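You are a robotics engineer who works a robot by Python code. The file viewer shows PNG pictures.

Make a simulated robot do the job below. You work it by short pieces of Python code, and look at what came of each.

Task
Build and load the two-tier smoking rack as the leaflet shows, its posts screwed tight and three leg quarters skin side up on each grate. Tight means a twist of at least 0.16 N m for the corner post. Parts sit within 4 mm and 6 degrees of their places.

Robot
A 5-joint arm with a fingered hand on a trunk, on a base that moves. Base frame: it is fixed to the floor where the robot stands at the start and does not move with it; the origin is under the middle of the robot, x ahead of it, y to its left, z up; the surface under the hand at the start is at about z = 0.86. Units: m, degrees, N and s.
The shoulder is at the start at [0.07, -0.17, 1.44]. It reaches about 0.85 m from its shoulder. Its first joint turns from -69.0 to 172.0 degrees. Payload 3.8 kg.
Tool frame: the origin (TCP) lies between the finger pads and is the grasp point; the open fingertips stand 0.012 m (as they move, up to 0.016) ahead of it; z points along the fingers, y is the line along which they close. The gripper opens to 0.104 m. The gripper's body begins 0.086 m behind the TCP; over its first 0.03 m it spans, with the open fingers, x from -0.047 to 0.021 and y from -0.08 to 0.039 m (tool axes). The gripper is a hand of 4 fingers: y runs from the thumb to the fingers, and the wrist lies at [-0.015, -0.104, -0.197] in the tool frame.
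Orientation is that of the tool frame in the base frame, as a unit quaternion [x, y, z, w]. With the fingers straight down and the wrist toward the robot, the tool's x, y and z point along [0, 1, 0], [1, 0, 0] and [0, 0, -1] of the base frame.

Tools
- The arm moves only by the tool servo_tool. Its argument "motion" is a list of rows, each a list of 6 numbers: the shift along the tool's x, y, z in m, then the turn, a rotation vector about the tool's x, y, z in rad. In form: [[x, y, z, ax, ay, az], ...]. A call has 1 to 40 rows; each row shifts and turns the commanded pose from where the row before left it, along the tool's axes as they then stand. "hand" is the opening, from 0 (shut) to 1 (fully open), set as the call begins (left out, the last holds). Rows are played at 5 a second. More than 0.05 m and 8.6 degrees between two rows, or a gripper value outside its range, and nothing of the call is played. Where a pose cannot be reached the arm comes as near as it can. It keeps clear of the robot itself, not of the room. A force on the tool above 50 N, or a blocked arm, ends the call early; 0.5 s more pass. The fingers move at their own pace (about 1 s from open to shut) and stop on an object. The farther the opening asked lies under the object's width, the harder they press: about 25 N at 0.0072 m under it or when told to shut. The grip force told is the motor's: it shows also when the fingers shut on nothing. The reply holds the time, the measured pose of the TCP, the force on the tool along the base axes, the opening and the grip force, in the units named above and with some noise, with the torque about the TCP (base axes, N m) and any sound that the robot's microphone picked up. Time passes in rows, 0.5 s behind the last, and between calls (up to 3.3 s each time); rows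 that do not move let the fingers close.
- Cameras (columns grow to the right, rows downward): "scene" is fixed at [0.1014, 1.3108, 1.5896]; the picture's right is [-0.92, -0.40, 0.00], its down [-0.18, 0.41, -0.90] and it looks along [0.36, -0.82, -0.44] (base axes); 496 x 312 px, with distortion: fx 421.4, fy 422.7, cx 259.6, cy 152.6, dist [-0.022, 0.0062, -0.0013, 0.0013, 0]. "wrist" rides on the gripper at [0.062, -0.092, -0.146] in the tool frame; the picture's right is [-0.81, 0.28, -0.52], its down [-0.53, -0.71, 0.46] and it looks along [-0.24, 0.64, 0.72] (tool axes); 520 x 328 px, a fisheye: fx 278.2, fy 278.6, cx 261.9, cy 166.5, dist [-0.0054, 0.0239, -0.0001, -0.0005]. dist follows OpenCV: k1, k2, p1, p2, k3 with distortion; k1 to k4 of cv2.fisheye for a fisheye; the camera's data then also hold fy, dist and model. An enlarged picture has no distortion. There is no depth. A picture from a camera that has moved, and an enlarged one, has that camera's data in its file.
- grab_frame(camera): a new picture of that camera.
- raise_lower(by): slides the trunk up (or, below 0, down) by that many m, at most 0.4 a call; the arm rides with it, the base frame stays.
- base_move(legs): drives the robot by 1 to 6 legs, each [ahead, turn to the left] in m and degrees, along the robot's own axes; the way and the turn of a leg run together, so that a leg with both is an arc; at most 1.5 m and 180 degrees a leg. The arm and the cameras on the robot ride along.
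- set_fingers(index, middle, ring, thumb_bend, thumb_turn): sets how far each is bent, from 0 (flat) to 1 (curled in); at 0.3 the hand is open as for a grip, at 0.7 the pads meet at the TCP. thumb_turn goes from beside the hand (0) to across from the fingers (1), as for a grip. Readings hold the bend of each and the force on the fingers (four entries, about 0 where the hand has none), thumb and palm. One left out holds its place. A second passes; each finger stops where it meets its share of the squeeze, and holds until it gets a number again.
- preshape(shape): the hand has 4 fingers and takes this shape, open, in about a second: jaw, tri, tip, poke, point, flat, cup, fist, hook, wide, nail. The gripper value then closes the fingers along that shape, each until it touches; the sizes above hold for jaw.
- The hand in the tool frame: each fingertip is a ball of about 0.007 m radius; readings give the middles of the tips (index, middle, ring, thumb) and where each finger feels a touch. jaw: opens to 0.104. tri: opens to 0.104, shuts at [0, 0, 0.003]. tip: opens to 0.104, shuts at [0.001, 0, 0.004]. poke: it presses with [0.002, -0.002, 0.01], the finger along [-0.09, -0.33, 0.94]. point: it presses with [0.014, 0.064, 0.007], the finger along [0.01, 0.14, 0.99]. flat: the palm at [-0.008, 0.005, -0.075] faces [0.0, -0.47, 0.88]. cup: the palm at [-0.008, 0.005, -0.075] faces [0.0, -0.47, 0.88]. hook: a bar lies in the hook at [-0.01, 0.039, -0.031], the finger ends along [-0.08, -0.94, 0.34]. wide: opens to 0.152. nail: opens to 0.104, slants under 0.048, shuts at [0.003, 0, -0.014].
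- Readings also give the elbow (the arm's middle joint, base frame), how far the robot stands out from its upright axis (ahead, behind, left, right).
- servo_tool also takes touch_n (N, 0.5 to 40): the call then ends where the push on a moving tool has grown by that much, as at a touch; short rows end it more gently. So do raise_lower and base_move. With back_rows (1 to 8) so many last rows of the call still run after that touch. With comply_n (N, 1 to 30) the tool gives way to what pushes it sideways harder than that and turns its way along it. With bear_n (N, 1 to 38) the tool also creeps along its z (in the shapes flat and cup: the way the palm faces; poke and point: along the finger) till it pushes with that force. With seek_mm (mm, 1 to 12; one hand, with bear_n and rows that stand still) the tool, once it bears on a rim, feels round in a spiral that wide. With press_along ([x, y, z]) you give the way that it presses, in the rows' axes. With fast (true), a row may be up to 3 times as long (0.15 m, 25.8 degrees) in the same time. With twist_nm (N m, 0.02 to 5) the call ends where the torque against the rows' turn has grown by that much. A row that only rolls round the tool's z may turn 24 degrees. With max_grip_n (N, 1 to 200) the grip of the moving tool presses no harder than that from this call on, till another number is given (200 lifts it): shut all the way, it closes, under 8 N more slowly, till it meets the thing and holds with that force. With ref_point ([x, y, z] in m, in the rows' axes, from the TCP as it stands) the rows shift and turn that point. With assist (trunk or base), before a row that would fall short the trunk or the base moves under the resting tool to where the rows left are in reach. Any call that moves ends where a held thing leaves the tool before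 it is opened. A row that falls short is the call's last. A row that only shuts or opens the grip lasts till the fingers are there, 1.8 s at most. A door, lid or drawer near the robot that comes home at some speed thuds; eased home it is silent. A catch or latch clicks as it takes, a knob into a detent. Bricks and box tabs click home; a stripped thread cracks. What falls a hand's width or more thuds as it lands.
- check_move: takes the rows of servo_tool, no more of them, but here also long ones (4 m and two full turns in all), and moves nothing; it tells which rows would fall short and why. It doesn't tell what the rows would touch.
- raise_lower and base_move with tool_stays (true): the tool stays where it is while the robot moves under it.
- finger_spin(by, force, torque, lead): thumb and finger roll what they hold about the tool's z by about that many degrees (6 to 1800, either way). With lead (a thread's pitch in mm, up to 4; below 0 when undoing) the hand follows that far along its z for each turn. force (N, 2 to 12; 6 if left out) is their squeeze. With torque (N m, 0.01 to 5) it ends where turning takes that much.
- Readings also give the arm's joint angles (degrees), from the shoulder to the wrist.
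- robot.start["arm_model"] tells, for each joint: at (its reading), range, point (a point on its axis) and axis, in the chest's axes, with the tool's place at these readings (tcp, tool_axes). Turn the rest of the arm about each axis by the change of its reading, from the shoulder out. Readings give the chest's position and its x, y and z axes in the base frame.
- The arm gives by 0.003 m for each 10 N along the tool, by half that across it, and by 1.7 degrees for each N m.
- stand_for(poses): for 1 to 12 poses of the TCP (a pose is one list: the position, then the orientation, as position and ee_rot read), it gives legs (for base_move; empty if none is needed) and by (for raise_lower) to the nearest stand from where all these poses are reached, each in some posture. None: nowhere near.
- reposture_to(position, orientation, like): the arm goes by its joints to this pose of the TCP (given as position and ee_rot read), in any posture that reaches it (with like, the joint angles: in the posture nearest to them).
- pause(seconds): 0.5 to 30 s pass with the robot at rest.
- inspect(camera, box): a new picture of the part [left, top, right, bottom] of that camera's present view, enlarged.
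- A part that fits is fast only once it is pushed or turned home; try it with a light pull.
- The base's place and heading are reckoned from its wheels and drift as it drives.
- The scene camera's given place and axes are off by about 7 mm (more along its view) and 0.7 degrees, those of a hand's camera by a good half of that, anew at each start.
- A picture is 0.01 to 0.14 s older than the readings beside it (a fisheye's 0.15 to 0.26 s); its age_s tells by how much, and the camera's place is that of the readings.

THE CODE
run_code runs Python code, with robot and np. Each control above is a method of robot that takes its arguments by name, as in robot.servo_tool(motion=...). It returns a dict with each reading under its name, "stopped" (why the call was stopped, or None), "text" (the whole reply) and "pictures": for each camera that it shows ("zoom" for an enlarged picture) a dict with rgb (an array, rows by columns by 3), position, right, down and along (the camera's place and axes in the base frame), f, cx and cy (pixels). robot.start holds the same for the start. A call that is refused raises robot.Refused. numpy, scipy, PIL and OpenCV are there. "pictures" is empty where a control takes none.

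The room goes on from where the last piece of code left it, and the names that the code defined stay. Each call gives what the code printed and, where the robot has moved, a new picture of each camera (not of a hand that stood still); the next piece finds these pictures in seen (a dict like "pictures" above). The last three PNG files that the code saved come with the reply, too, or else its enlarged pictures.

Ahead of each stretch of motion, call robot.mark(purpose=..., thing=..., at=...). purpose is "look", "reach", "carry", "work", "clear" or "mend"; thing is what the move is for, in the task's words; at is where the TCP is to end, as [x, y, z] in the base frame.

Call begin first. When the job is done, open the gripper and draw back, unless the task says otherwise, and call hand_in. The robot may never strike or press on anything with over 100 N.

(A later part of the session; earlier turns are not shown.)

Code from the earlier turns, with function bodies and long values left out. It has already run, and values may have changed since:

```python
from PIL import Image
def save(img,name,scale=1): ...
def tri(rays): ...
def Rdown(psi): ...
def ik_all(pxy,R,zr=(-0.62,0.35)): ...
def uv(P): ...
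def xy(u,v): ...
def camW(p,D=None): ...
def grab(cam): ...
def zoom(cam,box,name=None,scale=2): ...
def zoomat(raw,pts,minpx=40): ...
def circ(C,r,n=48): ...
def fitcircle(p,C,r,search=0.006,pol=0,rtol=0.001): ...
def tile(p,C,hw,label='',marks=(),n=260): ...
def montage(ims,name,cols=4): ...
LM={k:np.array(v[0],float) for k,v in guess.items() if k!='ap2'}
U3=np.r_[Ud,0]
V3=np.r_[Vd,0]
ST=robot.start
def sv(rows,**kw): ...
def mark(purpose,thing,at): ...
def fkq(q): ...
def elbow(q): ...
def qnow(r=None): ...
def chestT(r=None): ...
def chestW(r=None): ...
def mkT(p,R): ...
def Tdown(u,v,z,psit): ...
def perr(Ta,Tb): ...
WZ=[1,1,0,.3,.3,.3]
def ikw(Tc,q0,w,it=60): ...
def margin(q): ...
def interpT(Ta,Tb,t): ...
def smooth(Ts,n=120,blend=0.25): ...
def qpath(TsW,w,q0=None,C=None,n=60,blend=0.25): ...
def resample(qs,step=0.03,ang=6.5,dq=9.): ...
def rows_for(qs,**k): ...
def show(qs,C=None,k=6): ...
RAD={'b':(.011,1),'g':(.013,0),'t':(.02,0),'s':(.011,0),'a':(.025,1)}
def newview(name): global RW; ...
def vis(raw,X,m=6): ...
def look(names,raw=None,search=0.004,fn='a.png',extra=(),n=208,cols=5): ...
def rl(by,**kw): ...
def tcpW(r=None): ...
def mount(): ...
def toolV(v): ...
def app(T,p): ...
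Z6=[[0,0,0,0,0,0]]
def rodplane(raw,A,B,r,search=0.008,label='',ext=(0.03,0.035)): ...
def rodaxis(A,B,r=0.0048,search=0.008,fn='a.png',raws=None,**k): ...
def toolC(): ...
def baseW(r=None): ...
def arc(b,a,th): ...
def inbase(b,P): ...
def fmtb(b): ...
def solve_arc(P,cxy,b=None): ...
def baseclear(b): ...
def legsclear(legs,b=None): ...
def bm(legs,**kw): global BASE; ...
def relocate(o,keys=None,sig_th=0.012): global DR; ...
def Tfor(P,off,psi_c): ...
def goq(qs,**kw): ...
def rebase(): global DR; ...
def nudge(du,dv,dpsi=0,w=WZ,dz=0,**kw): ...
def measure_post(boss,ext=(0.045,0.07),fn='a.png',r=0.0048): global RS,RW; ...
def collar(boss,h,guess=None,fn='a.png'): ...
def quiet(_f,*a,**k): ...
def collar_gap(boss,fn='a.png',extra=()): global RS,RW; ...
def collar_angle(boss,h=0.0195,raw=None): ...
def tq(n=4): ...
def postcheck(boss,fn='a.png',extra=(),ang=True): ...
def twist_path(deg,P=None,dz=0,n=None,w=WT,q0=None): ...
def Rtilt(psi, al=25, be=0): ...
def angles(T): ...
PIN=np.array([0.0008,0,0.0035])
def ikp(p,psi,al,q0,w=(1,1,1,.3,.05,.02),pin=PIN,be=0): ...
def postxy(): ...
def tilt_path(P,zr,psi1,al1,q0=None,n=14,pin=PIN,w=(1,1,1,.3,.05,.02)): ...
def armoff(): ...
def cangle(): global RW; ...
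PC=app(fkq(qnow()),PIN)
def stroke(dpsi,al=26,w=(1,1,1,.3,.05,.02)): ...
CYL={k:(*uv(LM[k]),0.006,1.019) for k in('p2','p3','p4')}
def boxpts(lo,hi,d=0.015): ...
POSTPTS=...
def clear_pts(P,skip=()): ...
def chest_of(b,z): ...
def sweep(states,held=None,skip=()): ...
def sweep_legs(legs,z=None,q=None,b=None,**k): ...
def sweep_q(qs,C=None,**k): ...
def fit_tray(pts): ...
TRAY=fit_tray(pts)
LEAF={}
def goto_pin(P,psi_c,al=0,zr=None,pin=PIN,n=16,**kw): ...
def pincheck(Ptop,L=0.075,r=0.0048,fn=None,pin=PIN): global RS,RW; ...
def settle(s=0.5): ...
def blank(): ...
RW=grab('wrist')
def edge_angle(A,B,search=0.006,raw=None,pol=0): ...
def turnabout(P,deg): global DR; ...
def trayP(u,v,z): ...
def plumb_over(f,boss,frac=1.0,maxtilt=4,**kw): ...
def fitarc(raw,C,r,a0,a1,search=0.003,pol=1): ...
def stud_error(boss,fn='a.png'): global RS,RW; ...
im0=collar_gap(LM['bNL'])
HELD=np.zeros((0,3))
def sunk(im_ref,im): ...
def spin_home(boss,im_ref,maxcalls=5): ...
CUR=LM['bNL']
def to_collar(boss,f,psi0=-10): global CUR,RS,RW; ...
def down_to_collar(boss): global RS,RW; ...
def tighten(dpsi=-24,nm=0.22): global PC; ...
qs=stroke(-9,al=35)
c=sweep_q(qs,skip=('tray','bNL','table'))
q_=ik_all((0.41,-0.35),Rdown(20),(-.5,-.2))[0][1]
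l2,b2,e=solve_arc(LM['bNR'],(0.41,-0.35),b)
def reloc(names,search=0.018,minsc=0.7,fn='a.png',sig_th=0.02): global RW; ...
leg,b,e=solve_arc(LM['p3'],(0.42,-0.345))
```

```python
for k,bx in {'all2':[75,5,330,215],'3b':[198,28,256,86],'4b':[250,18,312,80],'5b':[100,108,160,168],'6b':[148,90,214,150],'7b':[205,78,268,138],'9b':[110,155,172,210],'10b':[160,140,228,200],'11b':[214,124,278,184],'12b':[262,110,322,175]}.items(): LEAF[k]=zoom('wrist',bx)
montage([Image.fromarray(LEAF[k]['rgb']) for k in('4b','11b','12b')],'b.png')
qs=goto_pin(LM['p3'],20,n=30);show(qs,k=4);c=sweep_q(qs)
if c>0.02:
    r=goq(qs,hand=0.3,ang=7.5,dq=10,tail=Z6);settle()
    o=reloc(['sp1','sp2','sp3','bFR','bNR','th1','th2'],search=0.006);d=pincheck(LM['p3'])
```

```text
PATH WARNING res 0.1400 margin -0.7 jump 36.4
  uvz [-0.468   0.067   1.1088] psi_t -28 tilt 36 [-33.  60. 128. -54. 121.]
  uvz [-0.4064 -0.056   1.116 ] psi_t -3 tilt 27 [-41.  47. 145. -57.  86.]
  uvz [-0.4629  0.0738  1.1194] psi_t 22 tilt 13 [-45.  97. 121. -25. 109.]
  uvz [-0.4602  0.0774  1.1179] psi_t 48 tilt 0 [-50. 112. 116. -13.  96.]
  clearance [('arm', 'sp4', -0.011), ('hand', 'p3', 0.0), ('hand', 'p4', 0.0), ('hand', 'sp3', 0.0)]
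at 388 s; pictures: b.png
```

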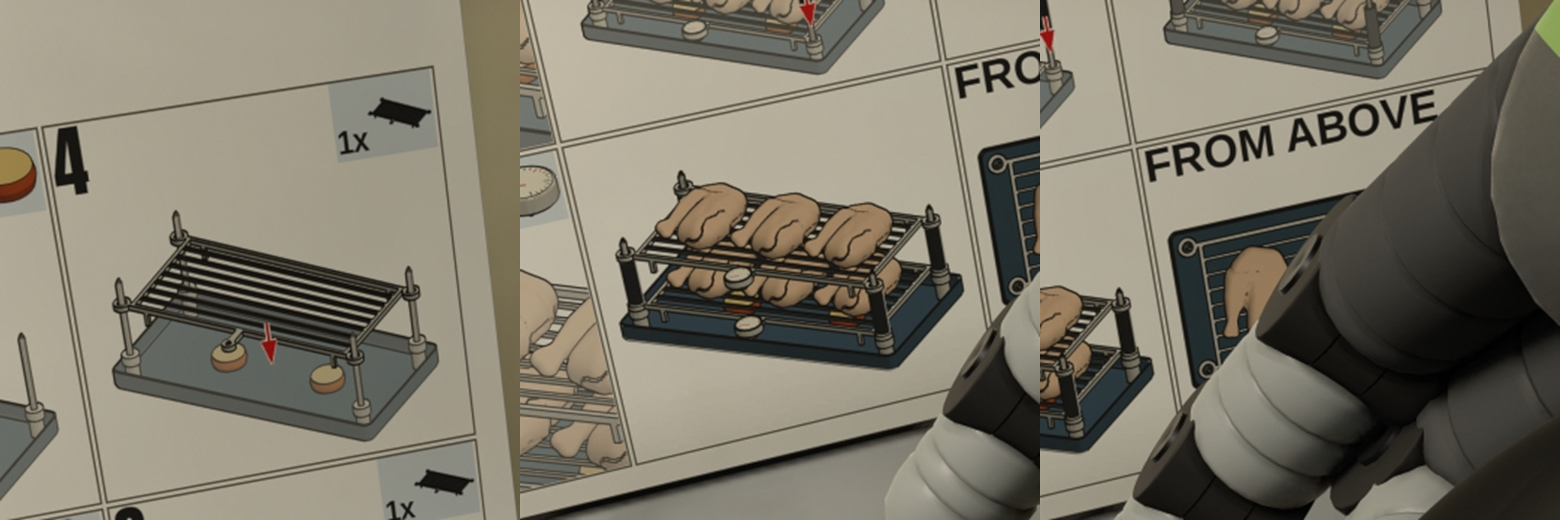

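```python
def ik_near(cxy,R,qref,zr=(-0.62,0.1)):
    s=ik_all(cxy,R,zr)
    if not s: return None
    z,q=min(s,key=lambda s:abs(s[1]-qref).sum());return ikw(mkT(np.r_[cxy,z],R),q,WZ)[0]
QB=np.array([-50,105,115,-12,92.])
def jpath(q1,via=(),q0=None,n=40):
    W=[qnow() if q0 is None else q0]+list(via)+[q1]
    if len(W)==2: return np.linspace(W[0],W[1],n)
    from scipy.interpolate import PchipInterpolator
    s=np.r_[0,np.cumsum([np.linalg.norm(b-a) for a,b in zip(W,W[1:])])];return PchipInterpolator(s,np.array(W))(np.linspace(0,s[-1],n))
def q_pin(P,psi_c,al=0,pin=PIN,qref=QB,be=0):
    Pc=app(np.linalg.inv(chestW()),np.r_[(np.array(P)-armoff())[:2],0.9]);R=Rtilt(psi_c,al,be);return ik_near((Pc-R@pin)[:2],R,qref)
qs=jpath(q_pin(LM['p3'],25));show(qs,k=5);c=sweep_q(qs)
if c>0.02:
    r=goq(qs,hand=0.3,ang=7.5,dq=10,tail=Z6);settle()
    o=reloc(['sp1','sp2','sp3','bFR','bNR','th1','th2'],search=0.006);d=pincheck(LM['p3'])
```

```text
uvz [-0.468   0.067   1.1088] psi_t -28 tilt 36 [-33.  60. 128. -54. 121.]
  uvz [-0.4745  0.0775  1.1128] psi_t -10 tilt 28 [-37.  72. 125. -44. 114.]
  uvz [-0.475   0.0834  1.1162] psi_t 11 tilt 19 [-41.  85. 121. -32. 107.]
  uvz [-0.4698  0.0834  1.1181] psi_t 32 tilt 9 [-45.  99. 118. -20. 100.]
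  uvz [-0.4602  0.0774  1.1186] psi_t 53 tilt 0 [-50. 112. 114.  -8.  92.]
  clearance [('hand', 'p4', 0.054), ('hand', 'p3', 0.065), ('hand', 'leaflet', 0.098), ('hand', 'sp3', 0.108)]
t391.3 uvz [-0.46    0.0766  1.1165] psi_t 53.3 tilt 0.2 F [-0.3, -0.9, 0.3] Tq [0.0, 0.0, 0.03] w 0.0303 gf 0.0 chz 1.4837 q [-49.6, 111.8, 114.2, -8.2, 92.2] base [-0.0651, -0.0452, 2.8]  
    {"joints allow a turn about the tool's z of": [30.0, 0.0]}
  using ['sp1', 'sp2', 'sp3', 'bFR', 'bNR', 'th1', 'th2']
reloc shift mm [-3.5 -3. ] deg -0.09 res mm [ 0.1  0.4 -0.   0.4 -0.2  0.1  0.3 -0.2 -0.   0.4  0.3 -0.  -0.4 -1.2]
axis top [-0.4602  0.0767] bottom [-0.4602  0.0765] lean(u,v) deg [0.05 0.15] cond 1.3
  post - pinch: uv mm [2.3 1.3] tool mm [ -0.2   2.5 122.6] pin z 1.1150
at 392 s; pictures: scene, wrist, a.png
```

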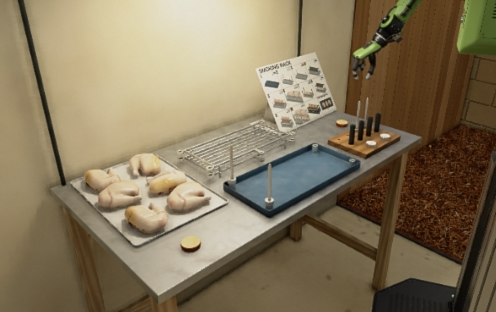

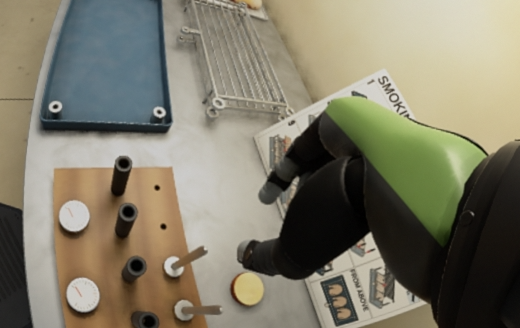

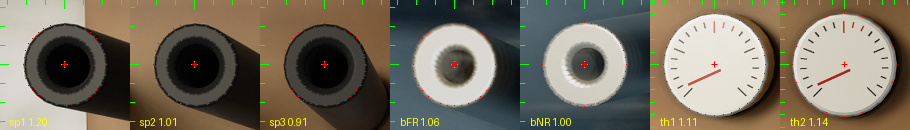

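```python
LEAF['12c']=zoom('wrist',[305,262,380,328]);save(np.rot90(LEAF['12c']['rgb']),'b.png',1.5)
LM['ap2']=np.r_[xy(-0.497,0.175),0.877]
z=zoomat(RW,circ(LM['ap2'],0.05));Cw,rw,sc=fitcircle(z,LM['ap2'],0.0255,search=0.02,pol=1);RS=grab('scene');zs=zoomat(RS,circ(LM['ap2'],0.05));Cs,rs,sc2=fitcircle(zs,LM['ap2'],0.0255,search=0.025,pol=1)
ow,os_=camW(RW)[:3,3],camW(RS)[:3,3];X,res=tri([(ow,(Cw-ow)/np.linalg.norm(Cw-ow)),(os_,(Cs-os_)/np.linalg.norm(Cs-os_))]);print(uv(X),X[2],res,rw,rs);LM['ap2']=X
LM['th2']=o['th2'][1].copy() if False else LM['th2']
def pick_post(k,d):
    global HELD
    if np.hypot(*d[:2])>0.0012: nudge(d@U3,d@V3,step=0.002)
    rl(0.9955-tcpW()[2,3]);settle()
    quiet(reloc,['sp1','sp2','sp3','bFR','bNR','th1','th2'],search=0.005,fn=None);d=pincheck(LM[k]-[0,0,0.02],L=0.055)
    dt=toolC()[:3,:3].T@d
    if abs(dt[0])>0.0018 or abs(dt[1])>0.003: nudge(d@U3,d@V3,step=0.002)
    r=sv(Z6*2,hand=0.05,max_grip_n=11);r=sv(Z6,hand=0);print(r['fingertips'][0],r['fingertips'][3],r['finger forces'])
    return min(r['finger forces'][0],r['finger forces'][4])>6
if pick_post('p3',d):
    mark('carry','corner post',LM['bNR']+[0,0,0.12]);del CYL['p3'];HELD=POSTPTS
    r=rl(1.484-ST['chest position'][2]);settle();f=measure_post(LM['p3'],ext=(0.045,0.045))
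    cxy=app(fkq(qnow()),[0.001,-0.003,0.12])[:2];leg,b,e=solve_arc(LM['bNR'],cxy);sweep_legs([leg])
```

```text
[-0.5135  0.1916] 0.8768522569470946 [0.0, 0.0] 0.02586351835910568 0.026147340094443514
t392.8 uvz [-0.4623  0.0779  1.1189] psi_t 53.0 tilt 0.3 F [-0.2, 0.2, -0.2] Tq [0.01, 0.0, 0.01] w 0.0303 gf 0.0 chz 1.4837 q [-49.4, 112.3, 114.2, -8.1, 93.0] base [-0.0651, -0.0452, 2.8]  
    {"joints allow a turn about the tool's z of": [20.0, 0.0]}
t394.8 uvz [-0.4594  0.0767  0.9972] psi_t 53.0 tilt 0.3 F [0.8, 0.0, -0.1] Tq [0.02, 0.0, -0.01] w 0.0303 gf 0.1 chz 1.3601 q [-49.4, 112.5, 114.4, -8.2, 93.1] base [-0.0651, -0.0452, 2.8]  
axis top [-0.4605  0.0769] bottom [-0.4608  0.0766] lean(u,v) deg [0.32 0.29] cond 1.3
  post - pinch: uv mm [-0.3 -0.2] tool mm [-0.1 -0.4 23.2] pin z 0.9956
t396.8 uvz [-0.462   0.0777  0.9971] psi_t 53.0 tilt 0.3 F [-0.1, 0.1, 0.1] Tq [-0.02, -0.02, 0.02] w 0.0076 gf 7.7 chz 1.3601 q [-49.4, 112.4, 114.3, -8.2, 93.0] base [-0.0651, -0.0452, 2.8]  
    {'mean force': [0.0, -0.03, -0.24], 'touch': [[0.0017, 0.0023, 0.003], None, None, [0.0014, -0.0071, 0.0031]], "joints allow a turn about the tool's z of": [20.0, 0.0]}
t397.5 uvz [-0.462   0.0775  0.9972] psi_t 53.0 tilt 0.3 F [0.0, 0.1, 0.9] Tq [0.04, -0.01, -0.03] w 0.0068 gf 11.3 chz 1.3601 q [-49.4, 112.4, 114.3, -8.2, 93.0] base [-0.0651, -0.0452, 2.8]  
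    {'mean force': [0.14, -0.27, -0.12], 'touch': [[0.003, 0.0022, 0.0045], None, None, [0.0024, -0.0072, 0.0032]], "joints allow a turn about the tool's z of": [20.0, 0.0]}
[0.0007, 0.0071, 0.0042] [-0.0002, -0.0116, 0.0014] [9.7, 0.0, 0.0, 0.0, 9.3, 0.1]
t399.5 uvz [-0.463   0.0781  1.1209] psi_t 53.1 tilt 0.1 F [-0.4, 0.6, -1.1] Tq [0.01, 0.01, 0.01] w 0.0068 gf 11.2 chz 1.4856 q [-49.5, 112.2, 114.5, -8.7, 92.6] base [-0.0651, -0.0452, 2.8]  
    {'touch': [[0.0022, 0.003, 0.0033], None, None, [0.0012, -0.007, 0.0035]]}
axis top [-0.4619  0.0769] bottom [-0.4638  0.0765] lean(u,v) deg [1.58 0.34] cond 1.3
TCP off boss mm [-2.2  1.9] z 1.1214
  tool [ 0.0016 -0.0004  0.004 ] off boss mm [-1.6  0.4]
  tool [ 0.0002 -0.0035  0.125 ] off boss mm [-4.9 -0.3]
  legs [[-0.158, 40.436]] -> uv [-0.4757 -0.5606] head_t 68.6 base/column clear [0.1021 0.2826]
  clearance [('held', 'sp1', 0.031), ('held', 'p4', 0.039), ('held', 'sp2', 0.044), ('held', 'sp3', 0.056)]
at 400 s; pictures: scene, wrist, b.png, a.png
```

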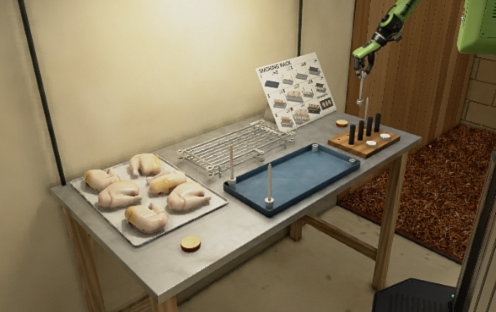

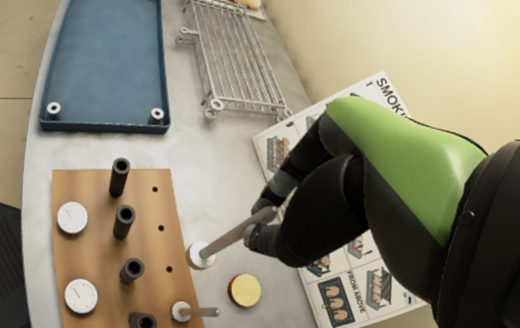

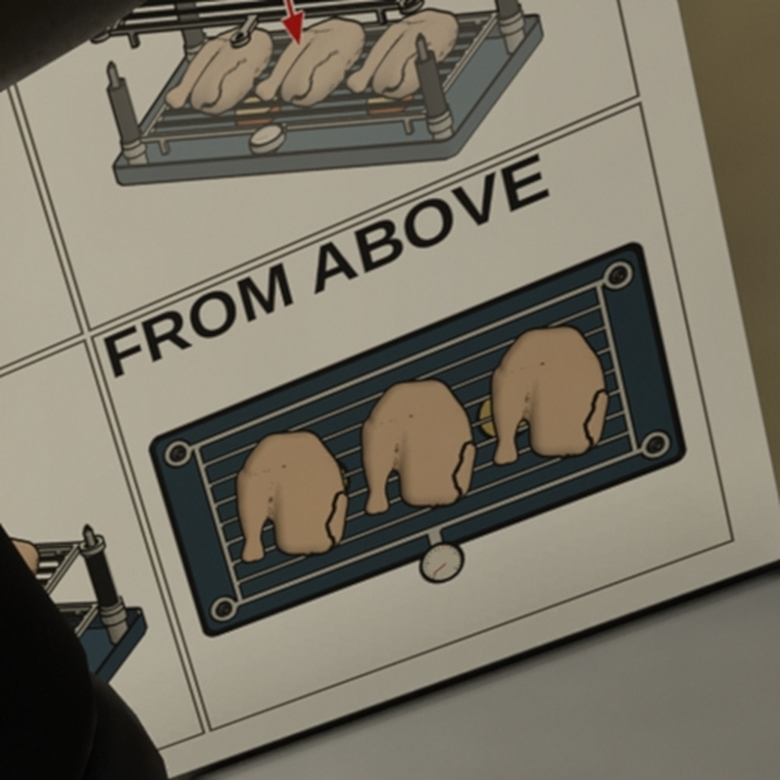

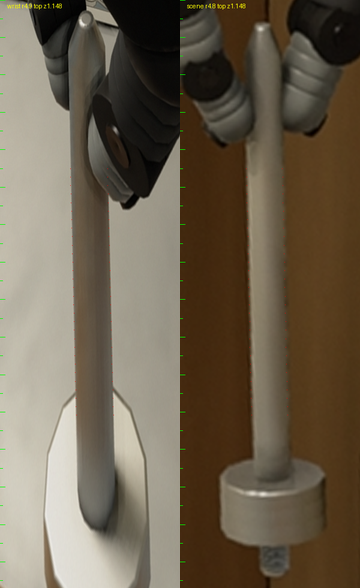

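```python
def carry_post(k,others):
    global f
    cxy=app(fkq(qnow()),[0.001,-0.003,0.12])[:2];leg,b,e=solve_arc(LM[k],cxy);leg[1]*=1.012
    r=bm([leg]);settle(0.8)
    o=reloc([k]+others,search=0.022,fn='b.png')
    f=measure_post(LM[k],fn='a.png',ext=(0.045,0.045));return o
o=carry_post('bNR',['bFR','gNR','tab'])
```

```text
t402.5 uvz [-0.2045 -0.0886  1.1201] psi_t 93.6 tilt 0.1 F [-0.6, 0.5, -2.0] Tq [0.01, 0.02, -0.01] w 0.0066 gf 11.6 chz 1.4834 q [-49.5, 112.5, 114.5, -8.8, 92.8] base [-0.2077, -0.1078, 43.4]  
    {'touch': [[0.0021, 0.0028, 0.003], None, None, [0.0014, -0.0069, 0.0029]]}
uv [-0.4767 -0.5601] head_t 68.7
  using ['bNR']
reloc shift mm [0.9 6.8] deg 0.00 res mm [0. 0.]
axis top [-0.201  -0.0919] bottom [-0.2029 -0.0912] lean(u,v) deg [ 1.57 -0.62] cond 1.6
TCP off boss mm [ 8.9 -2.6] z 1.1209
  tool [ 0.0026 -0.0016  0.004 ] off boss mm [ 7.1 -5. ]
  tool [ 0.0016 -0.0048  0.125 ] off boss mm [ 3.8 -3.7]
at 403 s; pictures: scene, wrist, b.png, a.png
```

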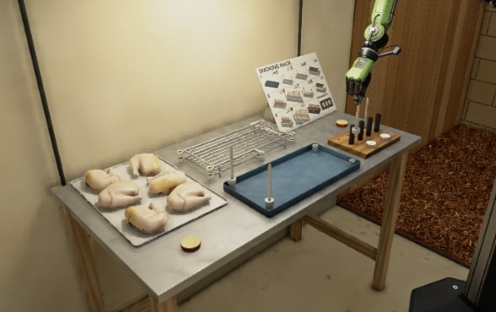

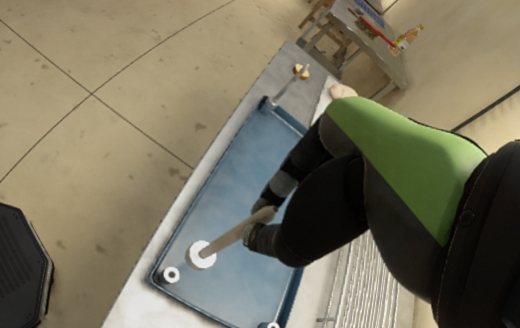

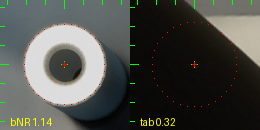

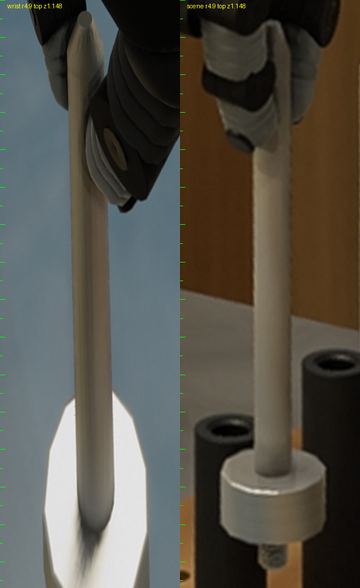

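```python
def refresh_tray():
    global TRAY,RS
    RS=grab('scene');pts=[]
    for k in('FL','NL','NR','FR'):
        C=LM['b'+k]
        if 'P'+k in CYL:
            C=C+[0,0,0.0145];z=zoomat(RS,circ(C,0.022));Cn,rn,sc=fitcircle(z,C,0.0133,search=0.004,rtol=0.0003)
        else:
            z=zoomat(RS,circ(C,0.02));Cn,rn,sc=fitcircle(z,C,0.011,pol=1,search=0.004,rtol=0.0003)
        print('  ',k,np.round(1e3*(uv(Cn)-uv(C)),1),round(sc,2));pts.append((k,Cn))
    return pts
pts=refresh_tray()
TRAY=fit_tray(pts[2:])
o=reloc(['bNR'],search=0.005,fn=None)
a,off=edge_angle(trayP(-0.02,-0.112,0.888),trayP(-0.19,-0.112,0.888),pol=-1);print(a,off);turnabout(LM['bNR'],-a)
f=measure_post(LM['bNR'],fn=None)
r=plumb_over(f,LM['bNR'])
r=rl(0.895+0.010+0.127-tcpW()[2,3]);settle(0.8)
f,e=stud_error(LM['bNR'])
```

```text
FL [ 0.5 -1.3] 0.57
   NL [ 0.4 -0.3] 0.71
   NR [-0.2  0.2] 0.71
   FR [-0.1  0.1] 0.77
tray centre uv mm [ 2.6 -0. ] yaw 0.34 res [-0.  0.  0. -0.]
  using ['bNR']
reloc shift mm [ 0.1 -0.2] deg 0.00 res mm [0. 0.]
-1.0785087908344935 0.0030000000000000235
axis top [-0.2007 -0.0918] bottom [-0.203 -0.091] lean(u,v) deg [ 1.92 -0.65] cond 1.7
TCP off boss mm [ 8.9 -2.8] z 1.1209
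  tool [ 0.0024 -0.0009  0.004 ] off boss mm [ 7.7 -5.1]
  tool [ 0.0015 -0.0049  0.125 ] off boss mm [ 3.7 -3.7]
t404.7 uvz [-0.2072 -0.0851  1.1154] psi_t 94.6 tilt 1.6 F [-0.4, -1.1, -1.7] Tq [-0.01, 0.02, -0.02] w 0.0066 gf 10.4 chz 1.4851 q [-49.1, 107.8, 113.5, -7.2, 88.7] base [-0.2077, -0.1077, 43.4]  
    {'touch': [[0.0019, 0.0026, 0.0029], None, None, [0.0019, -0.0067, 0.003]], "joints allow a turn about the tool's z of": [10.0, 0.0]}
t406.2 uvz [-0.2072 -0.0832  1.0318] psi_t 94.7 tilt 1.7 F [-0.4, 0.2, -1.0] Tq [0.01, -0.03, 0.0] w 0.0052 gf 10.6 chz 1.4012 q [-49.0, 107.7, 113.3, -6.9, 88.6] base [-0.2077, -0.1077, 43.4]  
    {'touch': [[0.0019, 0.0021, 0.0046], None, None, [-0.0004, -0.0072, 0.0031]]}
reloc shift mm [-0.6 -2.6] deg 0.00 res mm [0. 0.]
axis top [-0.2095 -0.0859] bottom [-0.209  -0.0858] lean(u,v) deg [-0.47 -0.04] cond 1.7
  stud off mm [-0.7  1. ] post in tool [ 0.0011 -0.0011  0.004 ] z 1.0318
at 407 s; pictures: scene, wrist, a.png
```

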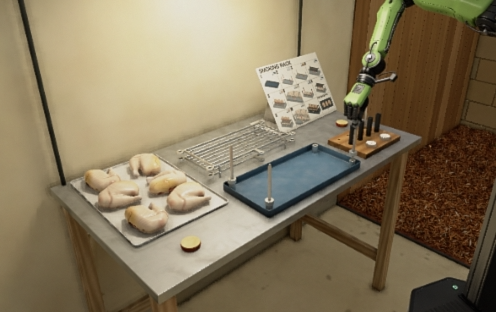

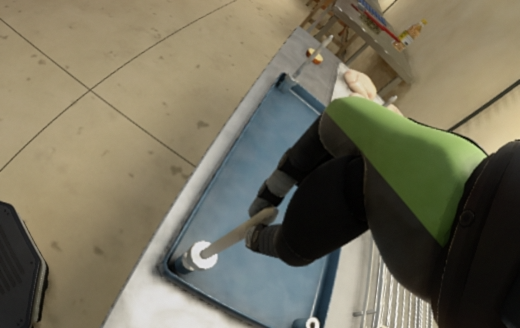

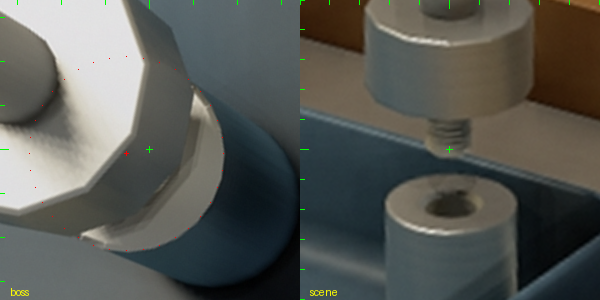

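```python
def insert_post(k):
    global CUR,HELD,im0,f
    CUR=LM[k];z0=tcpW()[2,3]
    r=rl(-0.022,touch_n=2.5);settle();print(ST.get('touch'),ST['mean force'])
    f=measure_post(CUR,fn=None);im0=collar_gap(CUR);TT=toolC()
    pt=app(np.linalg.inv(TT),f(TT[2,3]-0.004));lean=np.degrees(np.linalg.norm((f(1.0)-f(0.9))[:2])/0.1)
    ok=TT[2,3]<1.0205 and lean<0.7 and abs(pt[0]-0.001)<0.002 and abs(pt[1])<0.003;print('  ok',ok);return ok
if insert_post('bNR'):
    mark('work','corner post',CUR+[0,0,0.117]);HELD=np.zeros((0,3));s=spin_home(CUR,im0,6)
```

```text
t408.9 uvz [-0.2101 -0.0835  1.015 ] psi_t 94.8 tilt 1.7 F [1.3, 1.8, -1.3] Tq [-0.03, -0.02, 0.03] w 0.0053 gf 11.0 chz 1.3866 q [-49.0, 107.6, 113.3, -6.9, 88.5] base [-0.2076, -0.1077, 43.4] STOP: the force on the tool changed by as much as was asked; the commanded pose is now the measured one
    {'touch': [[0.0014, 0.0022, 0.0043], None, None, [0.0027, -0.0056, 0.0027]]}
[[0.0027, 0.0038, 0.0039], None, None, [0.0021, -0.0059, 0.0022]] [0.92, 2.35, -2.8]
axis top [-0.209  -0.0858] bottom [-0.2091 -0.0861] lean(u,v) deg [0.11 0.23] cond 1.7
TCP off boss mm [-2.6  2.5] z 1.0156
  tool [0.0012 0.0015 0.0041] off boss mm [-1.   1.1]
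  tool [ 0.0008 -0.0024  0.125 ] off boss mm [-1.2  0.6]
  ok True
t439.5 uvz [-0.2099 -0.0828  1.015 ] psi_t 94.7 tilt 1.8 F [0.5, -0.3, 0.0] Tq [0.01, -0.02, -0.03] w 0.0043 gf 5.8 chz 1.387 q [-49.0, 107.6, 113.2, -6.9, 88.6] base [-0.2077, -0.1077, 43.4] STOP: the wrist has no room to roll
    {'mean force': [0.77, -0.65, 0.18], 'touch': [[0.0028, 0.0037, 0.0035], None, None, [0.0017, -0.0043, 0.0025]], 'fingers rolled': 517.0, 'strokes': 12}
  sunk 1.82 mm 0.9
t491.1 uvz [-0.2115 -0.0827  1.0141] psi_t 94.7 tilt 1.7 F [-0.3, 0.6, -0.6] Tq [0.01, 0.02, 0.01] w 0.0087 gf 0.0 chz 1.387 q [-49.1, 107.4, 113.2, -6.9, 88.4] base [-0.2077, -0.1078, 43.4]  
    {'fingers rolled': 1276.0, 'strokes': 26}
  sunk 3.91 mm 0.96
t515.5 uvz [-0.2114 -0.0827  1.0141] psi_t 94.7 tilt 1.7 F [0.0, 1.1, -0.2] Tq [0.0, 0.04, 0.02] w 0.0094 gf 0.1 chz 1.387 q [-49.1, 107.4, 113.2, -6.9, 88.4] base [-0.2077, -0.1078, 43.4]  
    {'mean force': [0.7, -0.79, 0.14], 'fingers rolled': 526.0, 'strokes': 11}
  sunk 4.05 mm 0.94
at 515 s; pictures: scene, wrist, a.png
```

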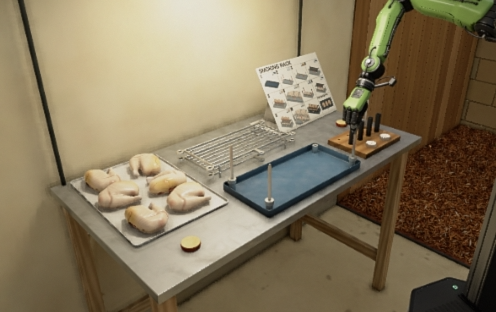

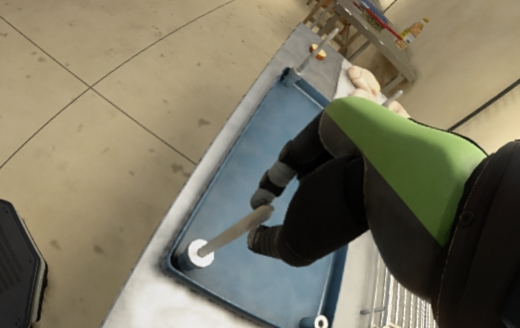

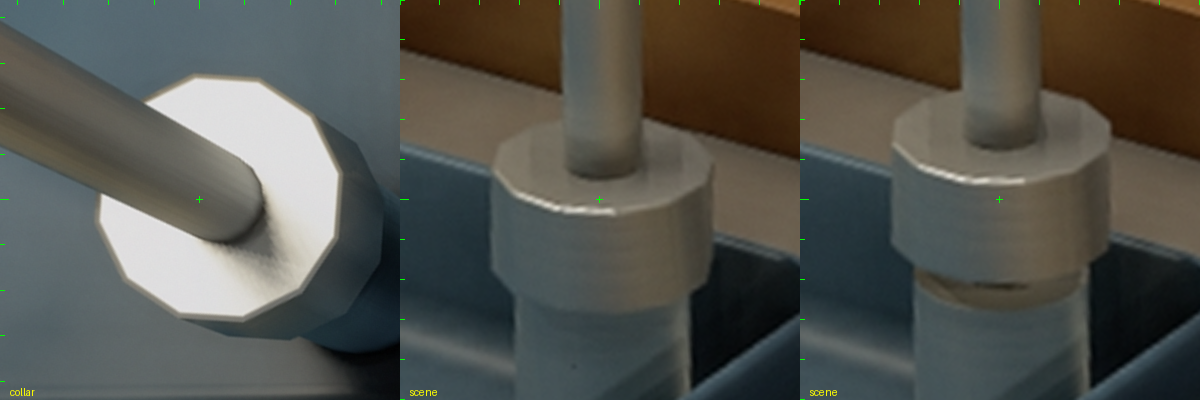

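```python
print(ST['fingertips'])
f=measure_post(CUR,fn='a.png')
```

```text
[[0.0054, 0.0133, 0.0033], [-0.0081, -0.0025, -0.0508], [-0.0247, -0.006, -0.0591], [-0.0052, -0.0124, 0.0032]]
axis top [-0.2088 -0.0862] bottom [-0.209  -0.0861] lean(u,v) deg [ 0.22 -0.06] cond 1.7
TCP off boss mm [-2.5  3.6] z 1.0148
  tool [0.0028 0.0019 0.0041] off boss mm [-0.7  0.6]
  tool [ 0.0019 -0.0021  0.125 ] off boss mm [-1.2  0.7]
at 515 s; pictures: a.png
```

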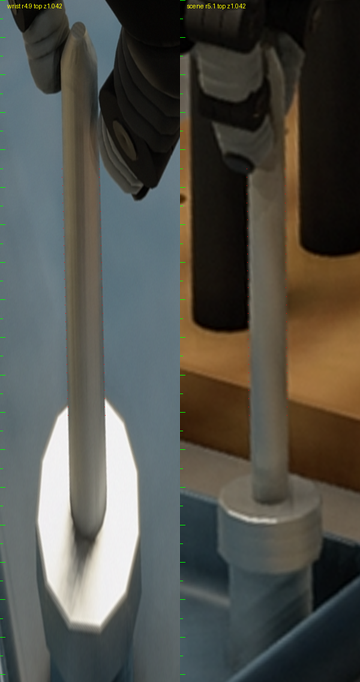

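```python
def recentre(f):
    TT=toolC();d=f(TT[2,3]-0.004)-app(TT,[0.0007,0.0002,0.004]);return nudge(d@U3,d@V3,step=0.002)
r=recentre(f)
s=spin_home(CUR,im0,3)
```

```text
t516.7 uvz [-0.2076 -0.0857  1.0166] psi_t 94.7 tilt 1.8 F [0.0, -0.3, -0.7] Tq [0.0, -0.02, -0.01] w 0.0128 gf 0.2 chz 1.3856 q [-48.8, 108.0, 113.7, -7.3, 89.0] base [-0.2076, -0.1077, 43.4]  
    {'touch': [None, None, None, [0.0001, -0.0074, 0.0033]], "joints allow a turn about the tool's z of": [10.0, 0.0]}
t529.8 uvz [-0.2085 -0.0871  1.0166] psi_t 94.7 tilt 1.8 F [-0.1, -0.8, 0.2] Tq [0.02, -0.02, 0.03] w 0.006 gf 5.5 chz 1.3866 q [-48.9, 107.9, 113.9, -7.5, 88.9] base [-0.2077, -0.1077, 43.4] STOP: the wrist has no room to roll
    {'mean force': [-0.34, 0.06, 0.16], 'touch': [[0.0011, 0.003, 0.0035], None, None, [-0.0007, -0.0069, 0.0039]], 'fingers rolled': 58.0, 'strokes': 2}
  sunk 4.47 mm 0.98
t547.1 uvz [-0.2085 -0.0864  1.0175] psi_t 94.7 tilt 1.8 F [-2.1, 0.8, -0.4] Tq [0.04, 0.01, -0.05] w 0.0049 gf 5.2 chz 1.3866 q [-48.9, 108.0, 113.9, -7.5, 89.0] base [-0.2077, -0.1077, 43.4] STOP: the wrist has no room to roll
    {'mean force': [-0.85, 0.3, -0.02], 'touch': [[0.0001, 0.0034, 0.0037], None, None, [-0.0012, -0.0071, 0.0036]], 'fingers rolled': 165.0, 'strokes': 5}
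  sunk 5.03 mm 0.95
at 547 s; pictures: scene, wrist, a.png
```

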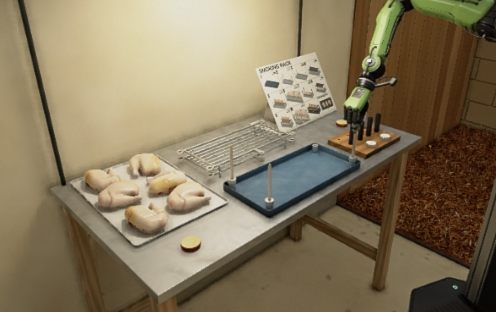

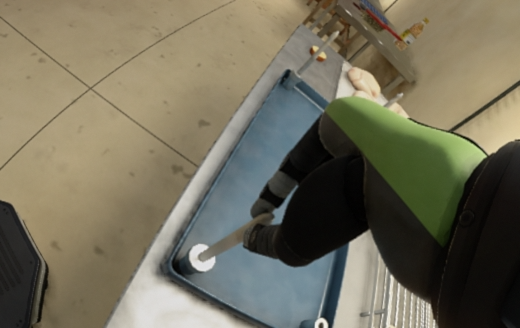

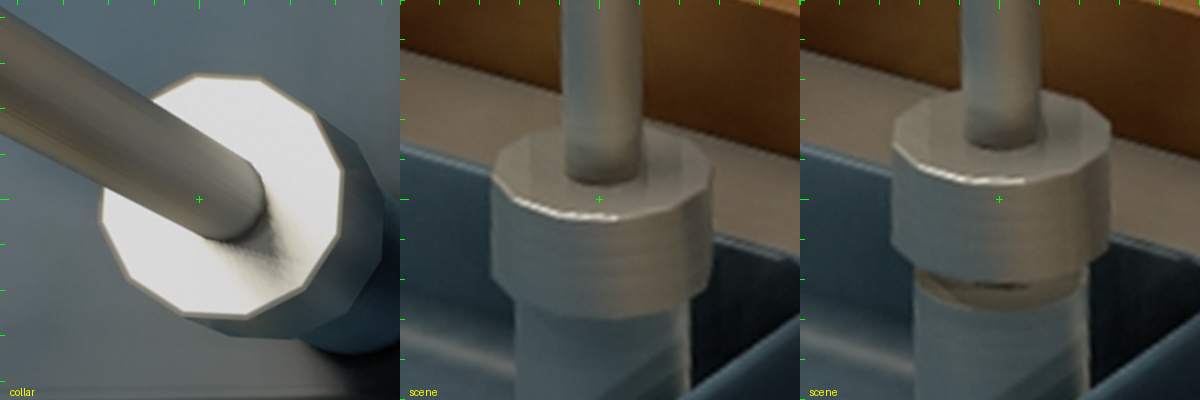

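```python
def stroke_check(q0,boss,dpsi=-45):
    p0=app(fkq(q0),PIN);a0=angles(fkq(q0));q=q0;S=[];C=chestW();C[2,3]=0.9025-p0[2]
    for t in np.linspace(0,1,10): q=ikp(p0,a0[0]+dpsi*t,26+8*t,q);S.append((C,q))
    print('  stroke end',angles(fkq(q)).round(1),q.round());return sweep(S,skip=('tray','table','bNL','bNR','bFR'))
qs=to_collar(CUR,measure_post(CUR,fn=None));c=stroke_check(qs[-1],CUR)
if c>0.01:
    r=goq(qs,hand=0.45,max_grip_n=22,tail=Z6)
    down_to_collar(CUR)
```

```text
axis top [-0.2092 -0.0857] bottom [-0.2092 -0.086 ] lean(u,v) deg [-0.04  0.29] cond 1.6
TCP off boss mm [-0.3  0.2] z 1.0175
  tool [-0.0009 -0.0012  0.004 ] off boss mm [-1.3  1.2]
  tool [-0.0012 -0.0046  0.1249] off boss mm [-1.2  0.6]
  z_rel [-0.373  -0.3744 -0.3682]
  end err mm [ 0.5  0.2 -0.5] angles [-10.   -0.   26.1] [-46.  96. 112.  -8. 120.] margin 17
  clearance [('hand', 'sp1', 0.082), ('hand', 'bNR', 0.093), ('hand', 'tray', 0.095), ('hand', 'board', 0.102)]
  clearance [('hand', 'table', 0.01), ('hand', 'board', 0.014), ('arm', 'sp1', 0.039), ('hand', 'sp1', 0.053)]
  stroke end [-55.    0.6  37.2] [-33.  62. 127. -52. 123.]
  clearance [('hand', 'board', 0.014), ('hand', 'sp1', 0.028), ('arm', 'sp1', 0.04), ('arm', 'board', 0.053)]
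t549.2 uvz [-0.2094 -0.0826  1.0143] psi_t 59.9 tilt 25.9 F [-0.4, -0.3, -0.6] Tq [-0.01, -0.01, -0.01] w 0.0449 gf 0.1 chz 1.3861 q [-46.2, 95.9, 111.5, -7.6, 120.1] base [-0.2077, -0.1077, 43.4]  
    {"joints allow a turn about the tool's z of": [0.0, 0.0]}
axis top [-0.2099 -0.0853] bottom [-0.2101 -0.0854] lean(u,v) deg [0.2  0.09] cond 1.8
  post - pinch mm [-1.1  0.4]
t551.3 uvz [-0.2095 -0.0828  0.9266] psi_t 59.9 tilt 25.9 F [-0.1, 0.5, 0.2] Tq [-0.02, 0.01, 0.02] w 0.0449 gf 0.0 chz 1.2987 q [-46.2, 95.8, 111.6, -7.6, 120.0] base [-0.2077, -0.1077, 43.4]  
t553.2 uvz [-0.209  -0.0832  0.9047] psi_t 59.9 tilt 25.9 F [-0.3, 0.1, -0.2] Tq [-0.05, -0.02, 0.0] w 0.0449 gf 0.0 chz 1.276 q [-46.2, 95.9, 111.6, -7.7, 120.0] base [-0.2077, -0.1077, 43.4]  
  pin z 0.9013
at 554 s; pictures: scene, wrist, a.png
```

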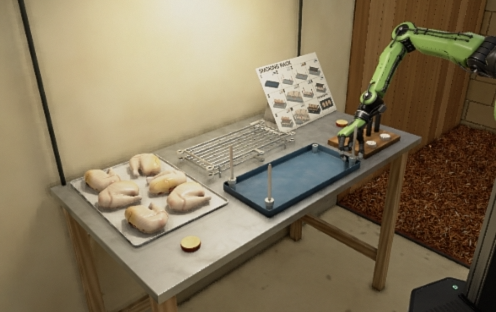

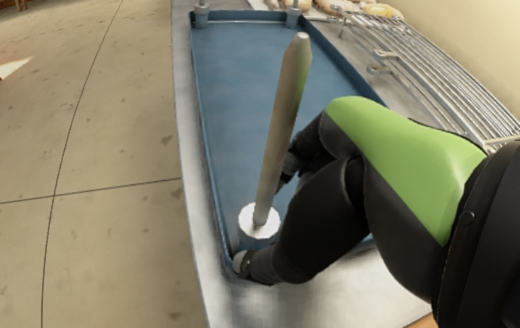

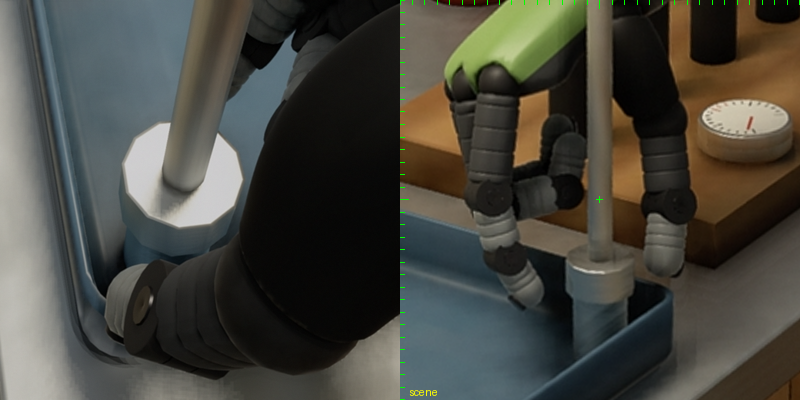

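```python
def tighten(dpsi=-44,nm=0.23):
    global PC
    r=sv(Z6*2,hand=0,max_grip_n=22);a0=cangle();PC=app(fkq(qnow()),PIN)
    r=goq(stroke(dpsi,al=34),ang=1.8,twist_nm=nm);t=tq(3);print('  torque',r['wrist_torque'][2],t,'collar',a0,cangle());blank();return t
t=tighten()
```

```text
t555.6 uvz [-0.2093 -0.0836  0.9046] psi_t 59.9 tilt 25.9 F [-1.9, -0.3, 0.0] Tq [-0.01, 0.02, 0.05] w 0.0173 gf 22.0 chz 1.2761 q [-46.2, 95.8, 111.7, -7.7, 119.9] base [-0.2077, -0.1078, 43.4]  
    {'mean force': [-0.64, -0.07, 0.17], 'touch': [[-0.0003, 0.012, 0.0046], None, None, [-0.0004, -0.0161, 0.0025]], "joints allow a turn about the tool's z of": [0.0, 0.0]}
  end err mm [-0.1 -0.   0. ] angles [-53.8   0.6  37.4]
t562.8 uvz [-0.2107 -0.0848  0.9042] psi_t 31.5 tilt 34.0 F [1.5, 1.9, 0.5] Tq [-0.04, -0.07, 0.26] w 0.0173 gf 21.9 chz 1.2763 q [-41.2, 79.7, 121.7, -33.0, 129.0] base [-0.2076, -0.1077, 43.4] STOP: stopped in row 19: the torque grew by the amount asked; the commanded pose is now the measured one
    {'touch': [[0.0016, 0.0113, 0.004], None, None, [0.0014, -0.0147, 0.0032]], "joints allow a turn about the tool's z of": [0.0, 0.0], 'stopped in row 19': 'the torque grew by the amount asked; the commanded pose is now the measured one'}
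  torque 0.26 [ 0.8967  1.0433 -0.0633 -0.0033 -0.09    0.25  ] collar (18, np.float64(1.32)) (4, np.float64(1.29))
at 564 s; pictures: scene, wrist, z.png
```

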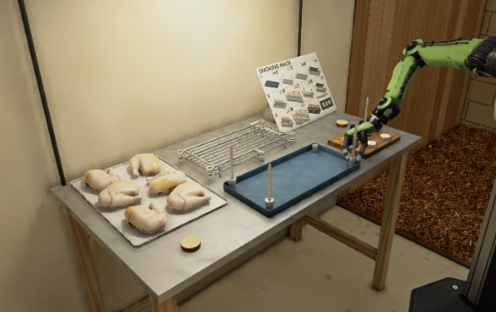

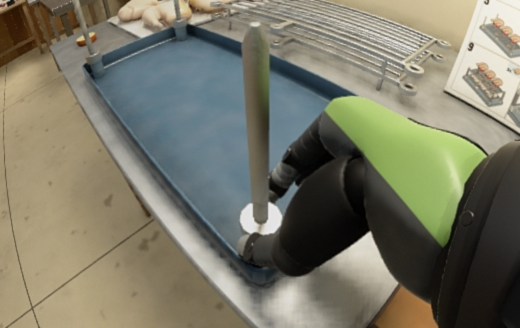

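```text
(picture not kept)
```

```python
mark('clear','corner post',LM['bNR']+[0,0,0.2])
r=sv(Z6*1,hand=0.4)
CYL['PNR']=(*uv(LM['bNR']),0.006,1.031);del CYL['bNR']
r=rl(1.485-ST['chest position'][2])
leg,b,e=solve_arc(LM['p4'],(0.42,-0.345));b=sweep_legs([leg])
q_=ik_all((0.42,-0.345),Rdown(25),(-.5,-.2))[0][1]
l2,b2,e=solve_arc(LM['bFR'],(0.42,-0.345),b);sweep_legs([l2],b=b,q=q_,held=POSTPTS,skip=('p4',))
```

```text
t565.7 uvz [-0.2114 -0.0847  0.9041] psi_t 31.2 tilt 34.1 F [0.1, 0.3, -0.4] Tq [0.02, -0.06, 0.01] w 0.0434 gf 0.1 chz 1.2769 q [-41.2, 79.6, 121.9, -33.3, 129.3] base [-0.2077, -0.1078, 43.4]  
    {'mean force': [0.38, 0.61, -0.47], "joints allow a turn about the tool's z of": [0.0, 0.0]}
t568.7 uvz [-0.2113 -0.0833  1.1117] psi_t 31.1 tilt 34.0 F [0.1, 1.3, -0.7] Tq [-0.03, 0.0, 0.01] w 0.0429 gf 0.0 chz 1.4828 q [-41.2, 79.8, 121.9, -33.3, 129.5] base [-0.2077, -0.1077, 43.4]  
  legs [[0.17, -47.262]] -> uv [-0.3622 -0.4429] head_t 22.5 base/column clear [0.0986 0.2796]
  clearance [('hand', 'PNR', 0.053), ('hand', 'p4', 0.057), ('hand', 'sp1', 0.112), ('hand', 'sp2', 0.112)]
  legs [[0.012, 32.673]] -> uv [-0.355  -0.4338] head_t 55.2 base/column clear [0.0666 0.2074]
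  clearance [('held', 'sp4', 0.049), ('held', 'sp3', 0.061), ('held', 'sp2', 0.071), ('held', 'sp1', 0.075)]
at 569 s; pictures: scene, wrist
```

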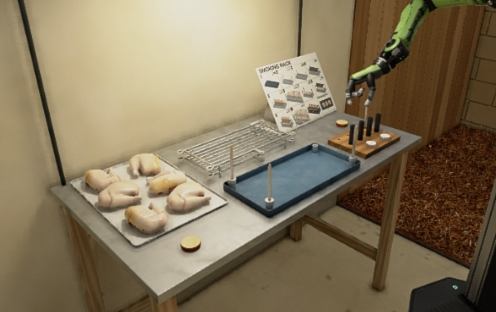

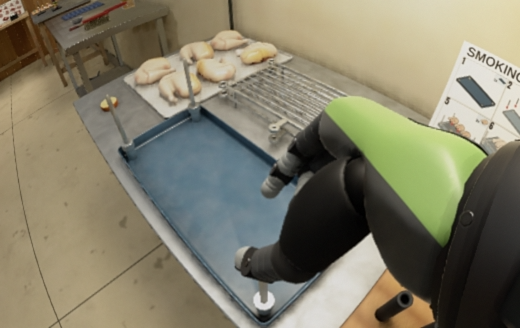

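```python
mark('reach','corner post',LM['p4']+[0,0,0.06])
r=bm([leg]);settle()
o=reloc(['bFR','sp1','sp2','sp3','sp4','gNR','th1','ap2'],search=0.02,fn='b.png')
qs=jpath(q_pin(LM['p4'],25));show(qs,k=3);c=sweep_q(qs)
if c>0.02:
    r=goq(qs,hand=0.3,ang=7.5,dq=10,tail=Z6);settle()
    o=reloc(['sp1','sp2','sp3','sp4','bFR','th1','th2'],search=0.008);d=pincheck(LM['p4'])
```

```text
t571.4 uvz [-0.5155  0.0779  1.1119] psi_t -15.0 tilt 34.3 F [0.2, 0.0, -0.2] Tq [0.03, 0.0, 0.05] w 0.0429 gf 0.1 chz 1.4843 q [-41.1, 79.5, 121.8, -33.2, 129.1] base [-0.0559, -0.0502, -2.6]  
uv [-0.3629 -0.4443] head_t 23.6
  using ['bFR', 'gNR', 'ap2']
reloc shift mm [-3.7 -6.4] deg -1.24 res mm [-0.3 -0.1  0.3  0.   0.   0.1]
  uvz [-0.5212  0.074   1.112 ] psi_t -16 tilt 34 [-41.  80. 122. -33. 129.]
  uvz [-0.5238  0.0759  1.1121] psi_t 14 tilt 17 [-45.  95. 118. -21. 111.]
  uvz [-0.521   0.0779  1.1141] psi_t 47 tilt 0 [-50. 111. 113.  -7.  91.]
  clearance [('hand', 'p4', 0.065), ('hand', 'leaflet', 0.105), ('hand', 'sp4', 0.113), ('hand', 'sp3', 0.13)]
t574.9 uvz [-0.521   0.077   1.1141] psi_t 47.3 tilt 0.2 F [0.8, 0.3, -0.1] Tq [0.04, 0.0, 0.01] w 0.0319 gf 0.1 chz 1.4843 q [-50.0, 110.7, 113.0, -7.2, 91.1] base [-0.056, -0.0502, -2.7]  
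    {"joints allow a turn about the tool's z of": [30.0, 0.0]}
  using ['sp1', 'sp2', 'sp3', 'sp4', 'bFR', 'th1', 'th2']
reloc shift mm [ 0.5 -1.5] deg -0.08 res mm [ 0.   0.3  0.2  0.2 -0.   0.4 -0.1  0.3 -0.1 -0.2  0.4 -0.  -0.3 -0.9]
axis top [-0.52    0.0771] bottom [-0.5198  0.0772] lean(u,v) deg [-0.17 -0.07] cond 1.4
  post - pinch: uv mm [ 0.6 -0.1] tool mm [  0.1   0.3 118.9] pin z 1.1113
at 575 s; pictures: scene, wrist, b.png, a.png
```

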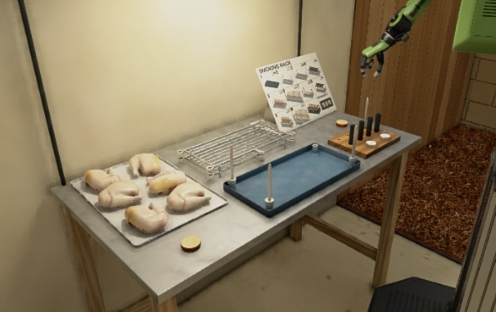

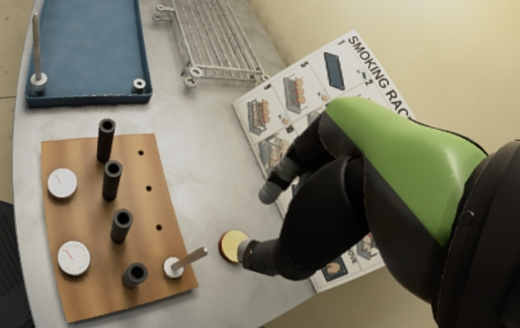

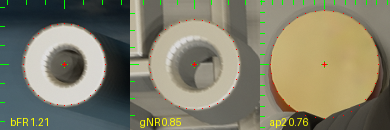

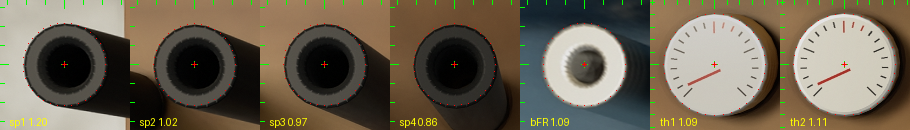

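```python
LM['th2']=LM['th2']+np.r_[-0.0003,-0.001,0]
if pick_post('p4',d):
    mark('carry','corner post',LM['bFR']+[0,0,0.12]);del CYL['p4'];HELD=POSTPTS
    r=rl(1.47-ST['chest position'][2]);settle();f=measure_post(LM['p4'],fn=None)
    cxy=app(fkq(qnow()),[0.001,-0.003,0.12])[:2];leg,b,e=solve_arc(LM['bFR'],cxy);S=[(chest_of(arc(baseW(),leg[0]*t,leg[1]*t),1.47),qnow()) for t in np.linspace(0,1,20)]
    if sweep(S)>0.02 and np.linalg.norm(app(np.linalg.inv(toolC()),f(toolC()[2,3]-0.12))[:2])<0.012:
        o=carry_post('bFR',['gNR','tab'])
```

```text
t577.4 uvz [-0.5217  0.0772  0.9947] psi_t 47.1 tilt 0.1 F [-0.5, 0.4, 0.1] Tq [0.03, -0.03, -0.01] w 0.0319 gf 0.0 chz 1.3667 q [-50.0, 110.7, 113.1, -7.3, 91.2] base [-0.056, -0.0502, -2.7]  
axis top [-0.5198  0.0772] bottom [-0.5198  0.0772] lean(u,v) deg [0. 0.] cond 1.4
  post - pinch: uv mm [0.7 0.4] tool mm [ 0.1  0.8 19.9] pin z 0.9923
t579.2 uvz [-0.5208  0.078   0.9948] psi_t 47.1 tilt 0.1 F [0.5, 0.0, -1.1] Tq [0.01, -0.02, -0.01] w 0.008 gf 11.3 chz 1.3666 q [-50.0, 110.5, 113.0, -7.2, 91.0] base [-0.056, -0.0502, -2.7]  
    {'mean force': [0.11, -0.11, 0.06], 'touch': [[0.0014, 0.0041, 0.0034], None, None, [-0.0004, -0.0059, 0.002]], "joints allow a turn about the tool's z of": [30.0, 0.0]}
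t579.8 uvz [-0.5209  0.0781  0.9948] psi_t 47.1 tilt 0.1 F [0.6, 0.2, -0.7] Tq [0.05, -0.03, -0.01] w 0.0082 gf 11.0 chz 1.3666 q [-50.0, 110.5, 113.0, -7.2, 91.0] base [-0.056, -0.0502, -2.7]  
    {'mean force': [0.15, 0.35, -0.31], 'touch': [[0.0014, 0.004, 0.0031], None, None, [0.0001, -0.0063, 0.0021]], "joints allow a turn about the tool's z of": [30.0, 0.0]}
[0.0004, 0.0083, 0.0027] [0.0009, -0.011, 0.0023] [10.0, 0.0, 0.0, 0.0, 9.8, 0.0]
t581.6 uvz [-0.5237  0.0778  1.0986] psi_t 47.1 tilt 0.3 F [0.7, 0.6, -1.3] Tq [0.03, -0.01, -0.01] w 0.0082 gf 11.4 chz 1.4701 q [-50.0, 110.4, 113.0, -7.3, 90.9] base [-0.056, -0.0502, -2.7]  
    {'touch': [[0.0012, 0.0039, 0.0022], None, None, [0.0003, -0.0069, 0.0021]]}
axis top [-0.521   0.0765] bottom [-0.5216  0.0762] lean(u,v) deg [0.54 0.32] cond 1.4
TCP off boss mm [-1.7  0.7] z 1.1004
  tool [ 0.0016 -0.0003  0.004 ] off boss mm [-0.9 -0.7]
  tool [ 0.0007 -0.0017  0.125 ] off boss mm [-2.  -1.4]
  clearance [('held', 'sp4', 0.042), ('held', 'sp3', 0.056), ('held', 'sp2', 0.067), ('held', 'grates', 0.071)]
t584.3 uvz [-0.2036  0.0896  1.0997] psi_t 80.3 tilt 0.2 F [0.2, 0.1, -1.4] Tq [-0.02, 0.02, -0.01] w 0.0054 gf 11.6 chz 1.4707 q [-50.0, 110.6, 113.0, -7.2, 91.1] base [-0.0439, -0.0492, 30.5]  
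    {'touch': [[0.0005, 0.004, 0.0045], None, None, [0.0006, -0.0054, 0.0027]]}
uv [-0.3514 -0.4386] head_t 55.5
  using ['bFR', 'gNR', 'tab']
reloc shift mm [1.1 5.9] deg 0.42 res mm [-0.2  0.1  0.3  0.2 -0.1 -0.3]
axis top [-0.1984  0.0878] bottom [-0.1995  0.0887] lean(u,v) deg [ 0.99 -0.8 ] cond 1.2
TCP off boss mm [8.9 0. ] z 1.0998
  tool [ 0.0015 -0.0003  0.004 ] off boss mm [ 8.8 -1.6]
  tool [-0.0008 -0.002   0.125 ] off boss mm [6.7 0.1]
at 585 s; pictures: scene, wrist, b.png, a.png
```

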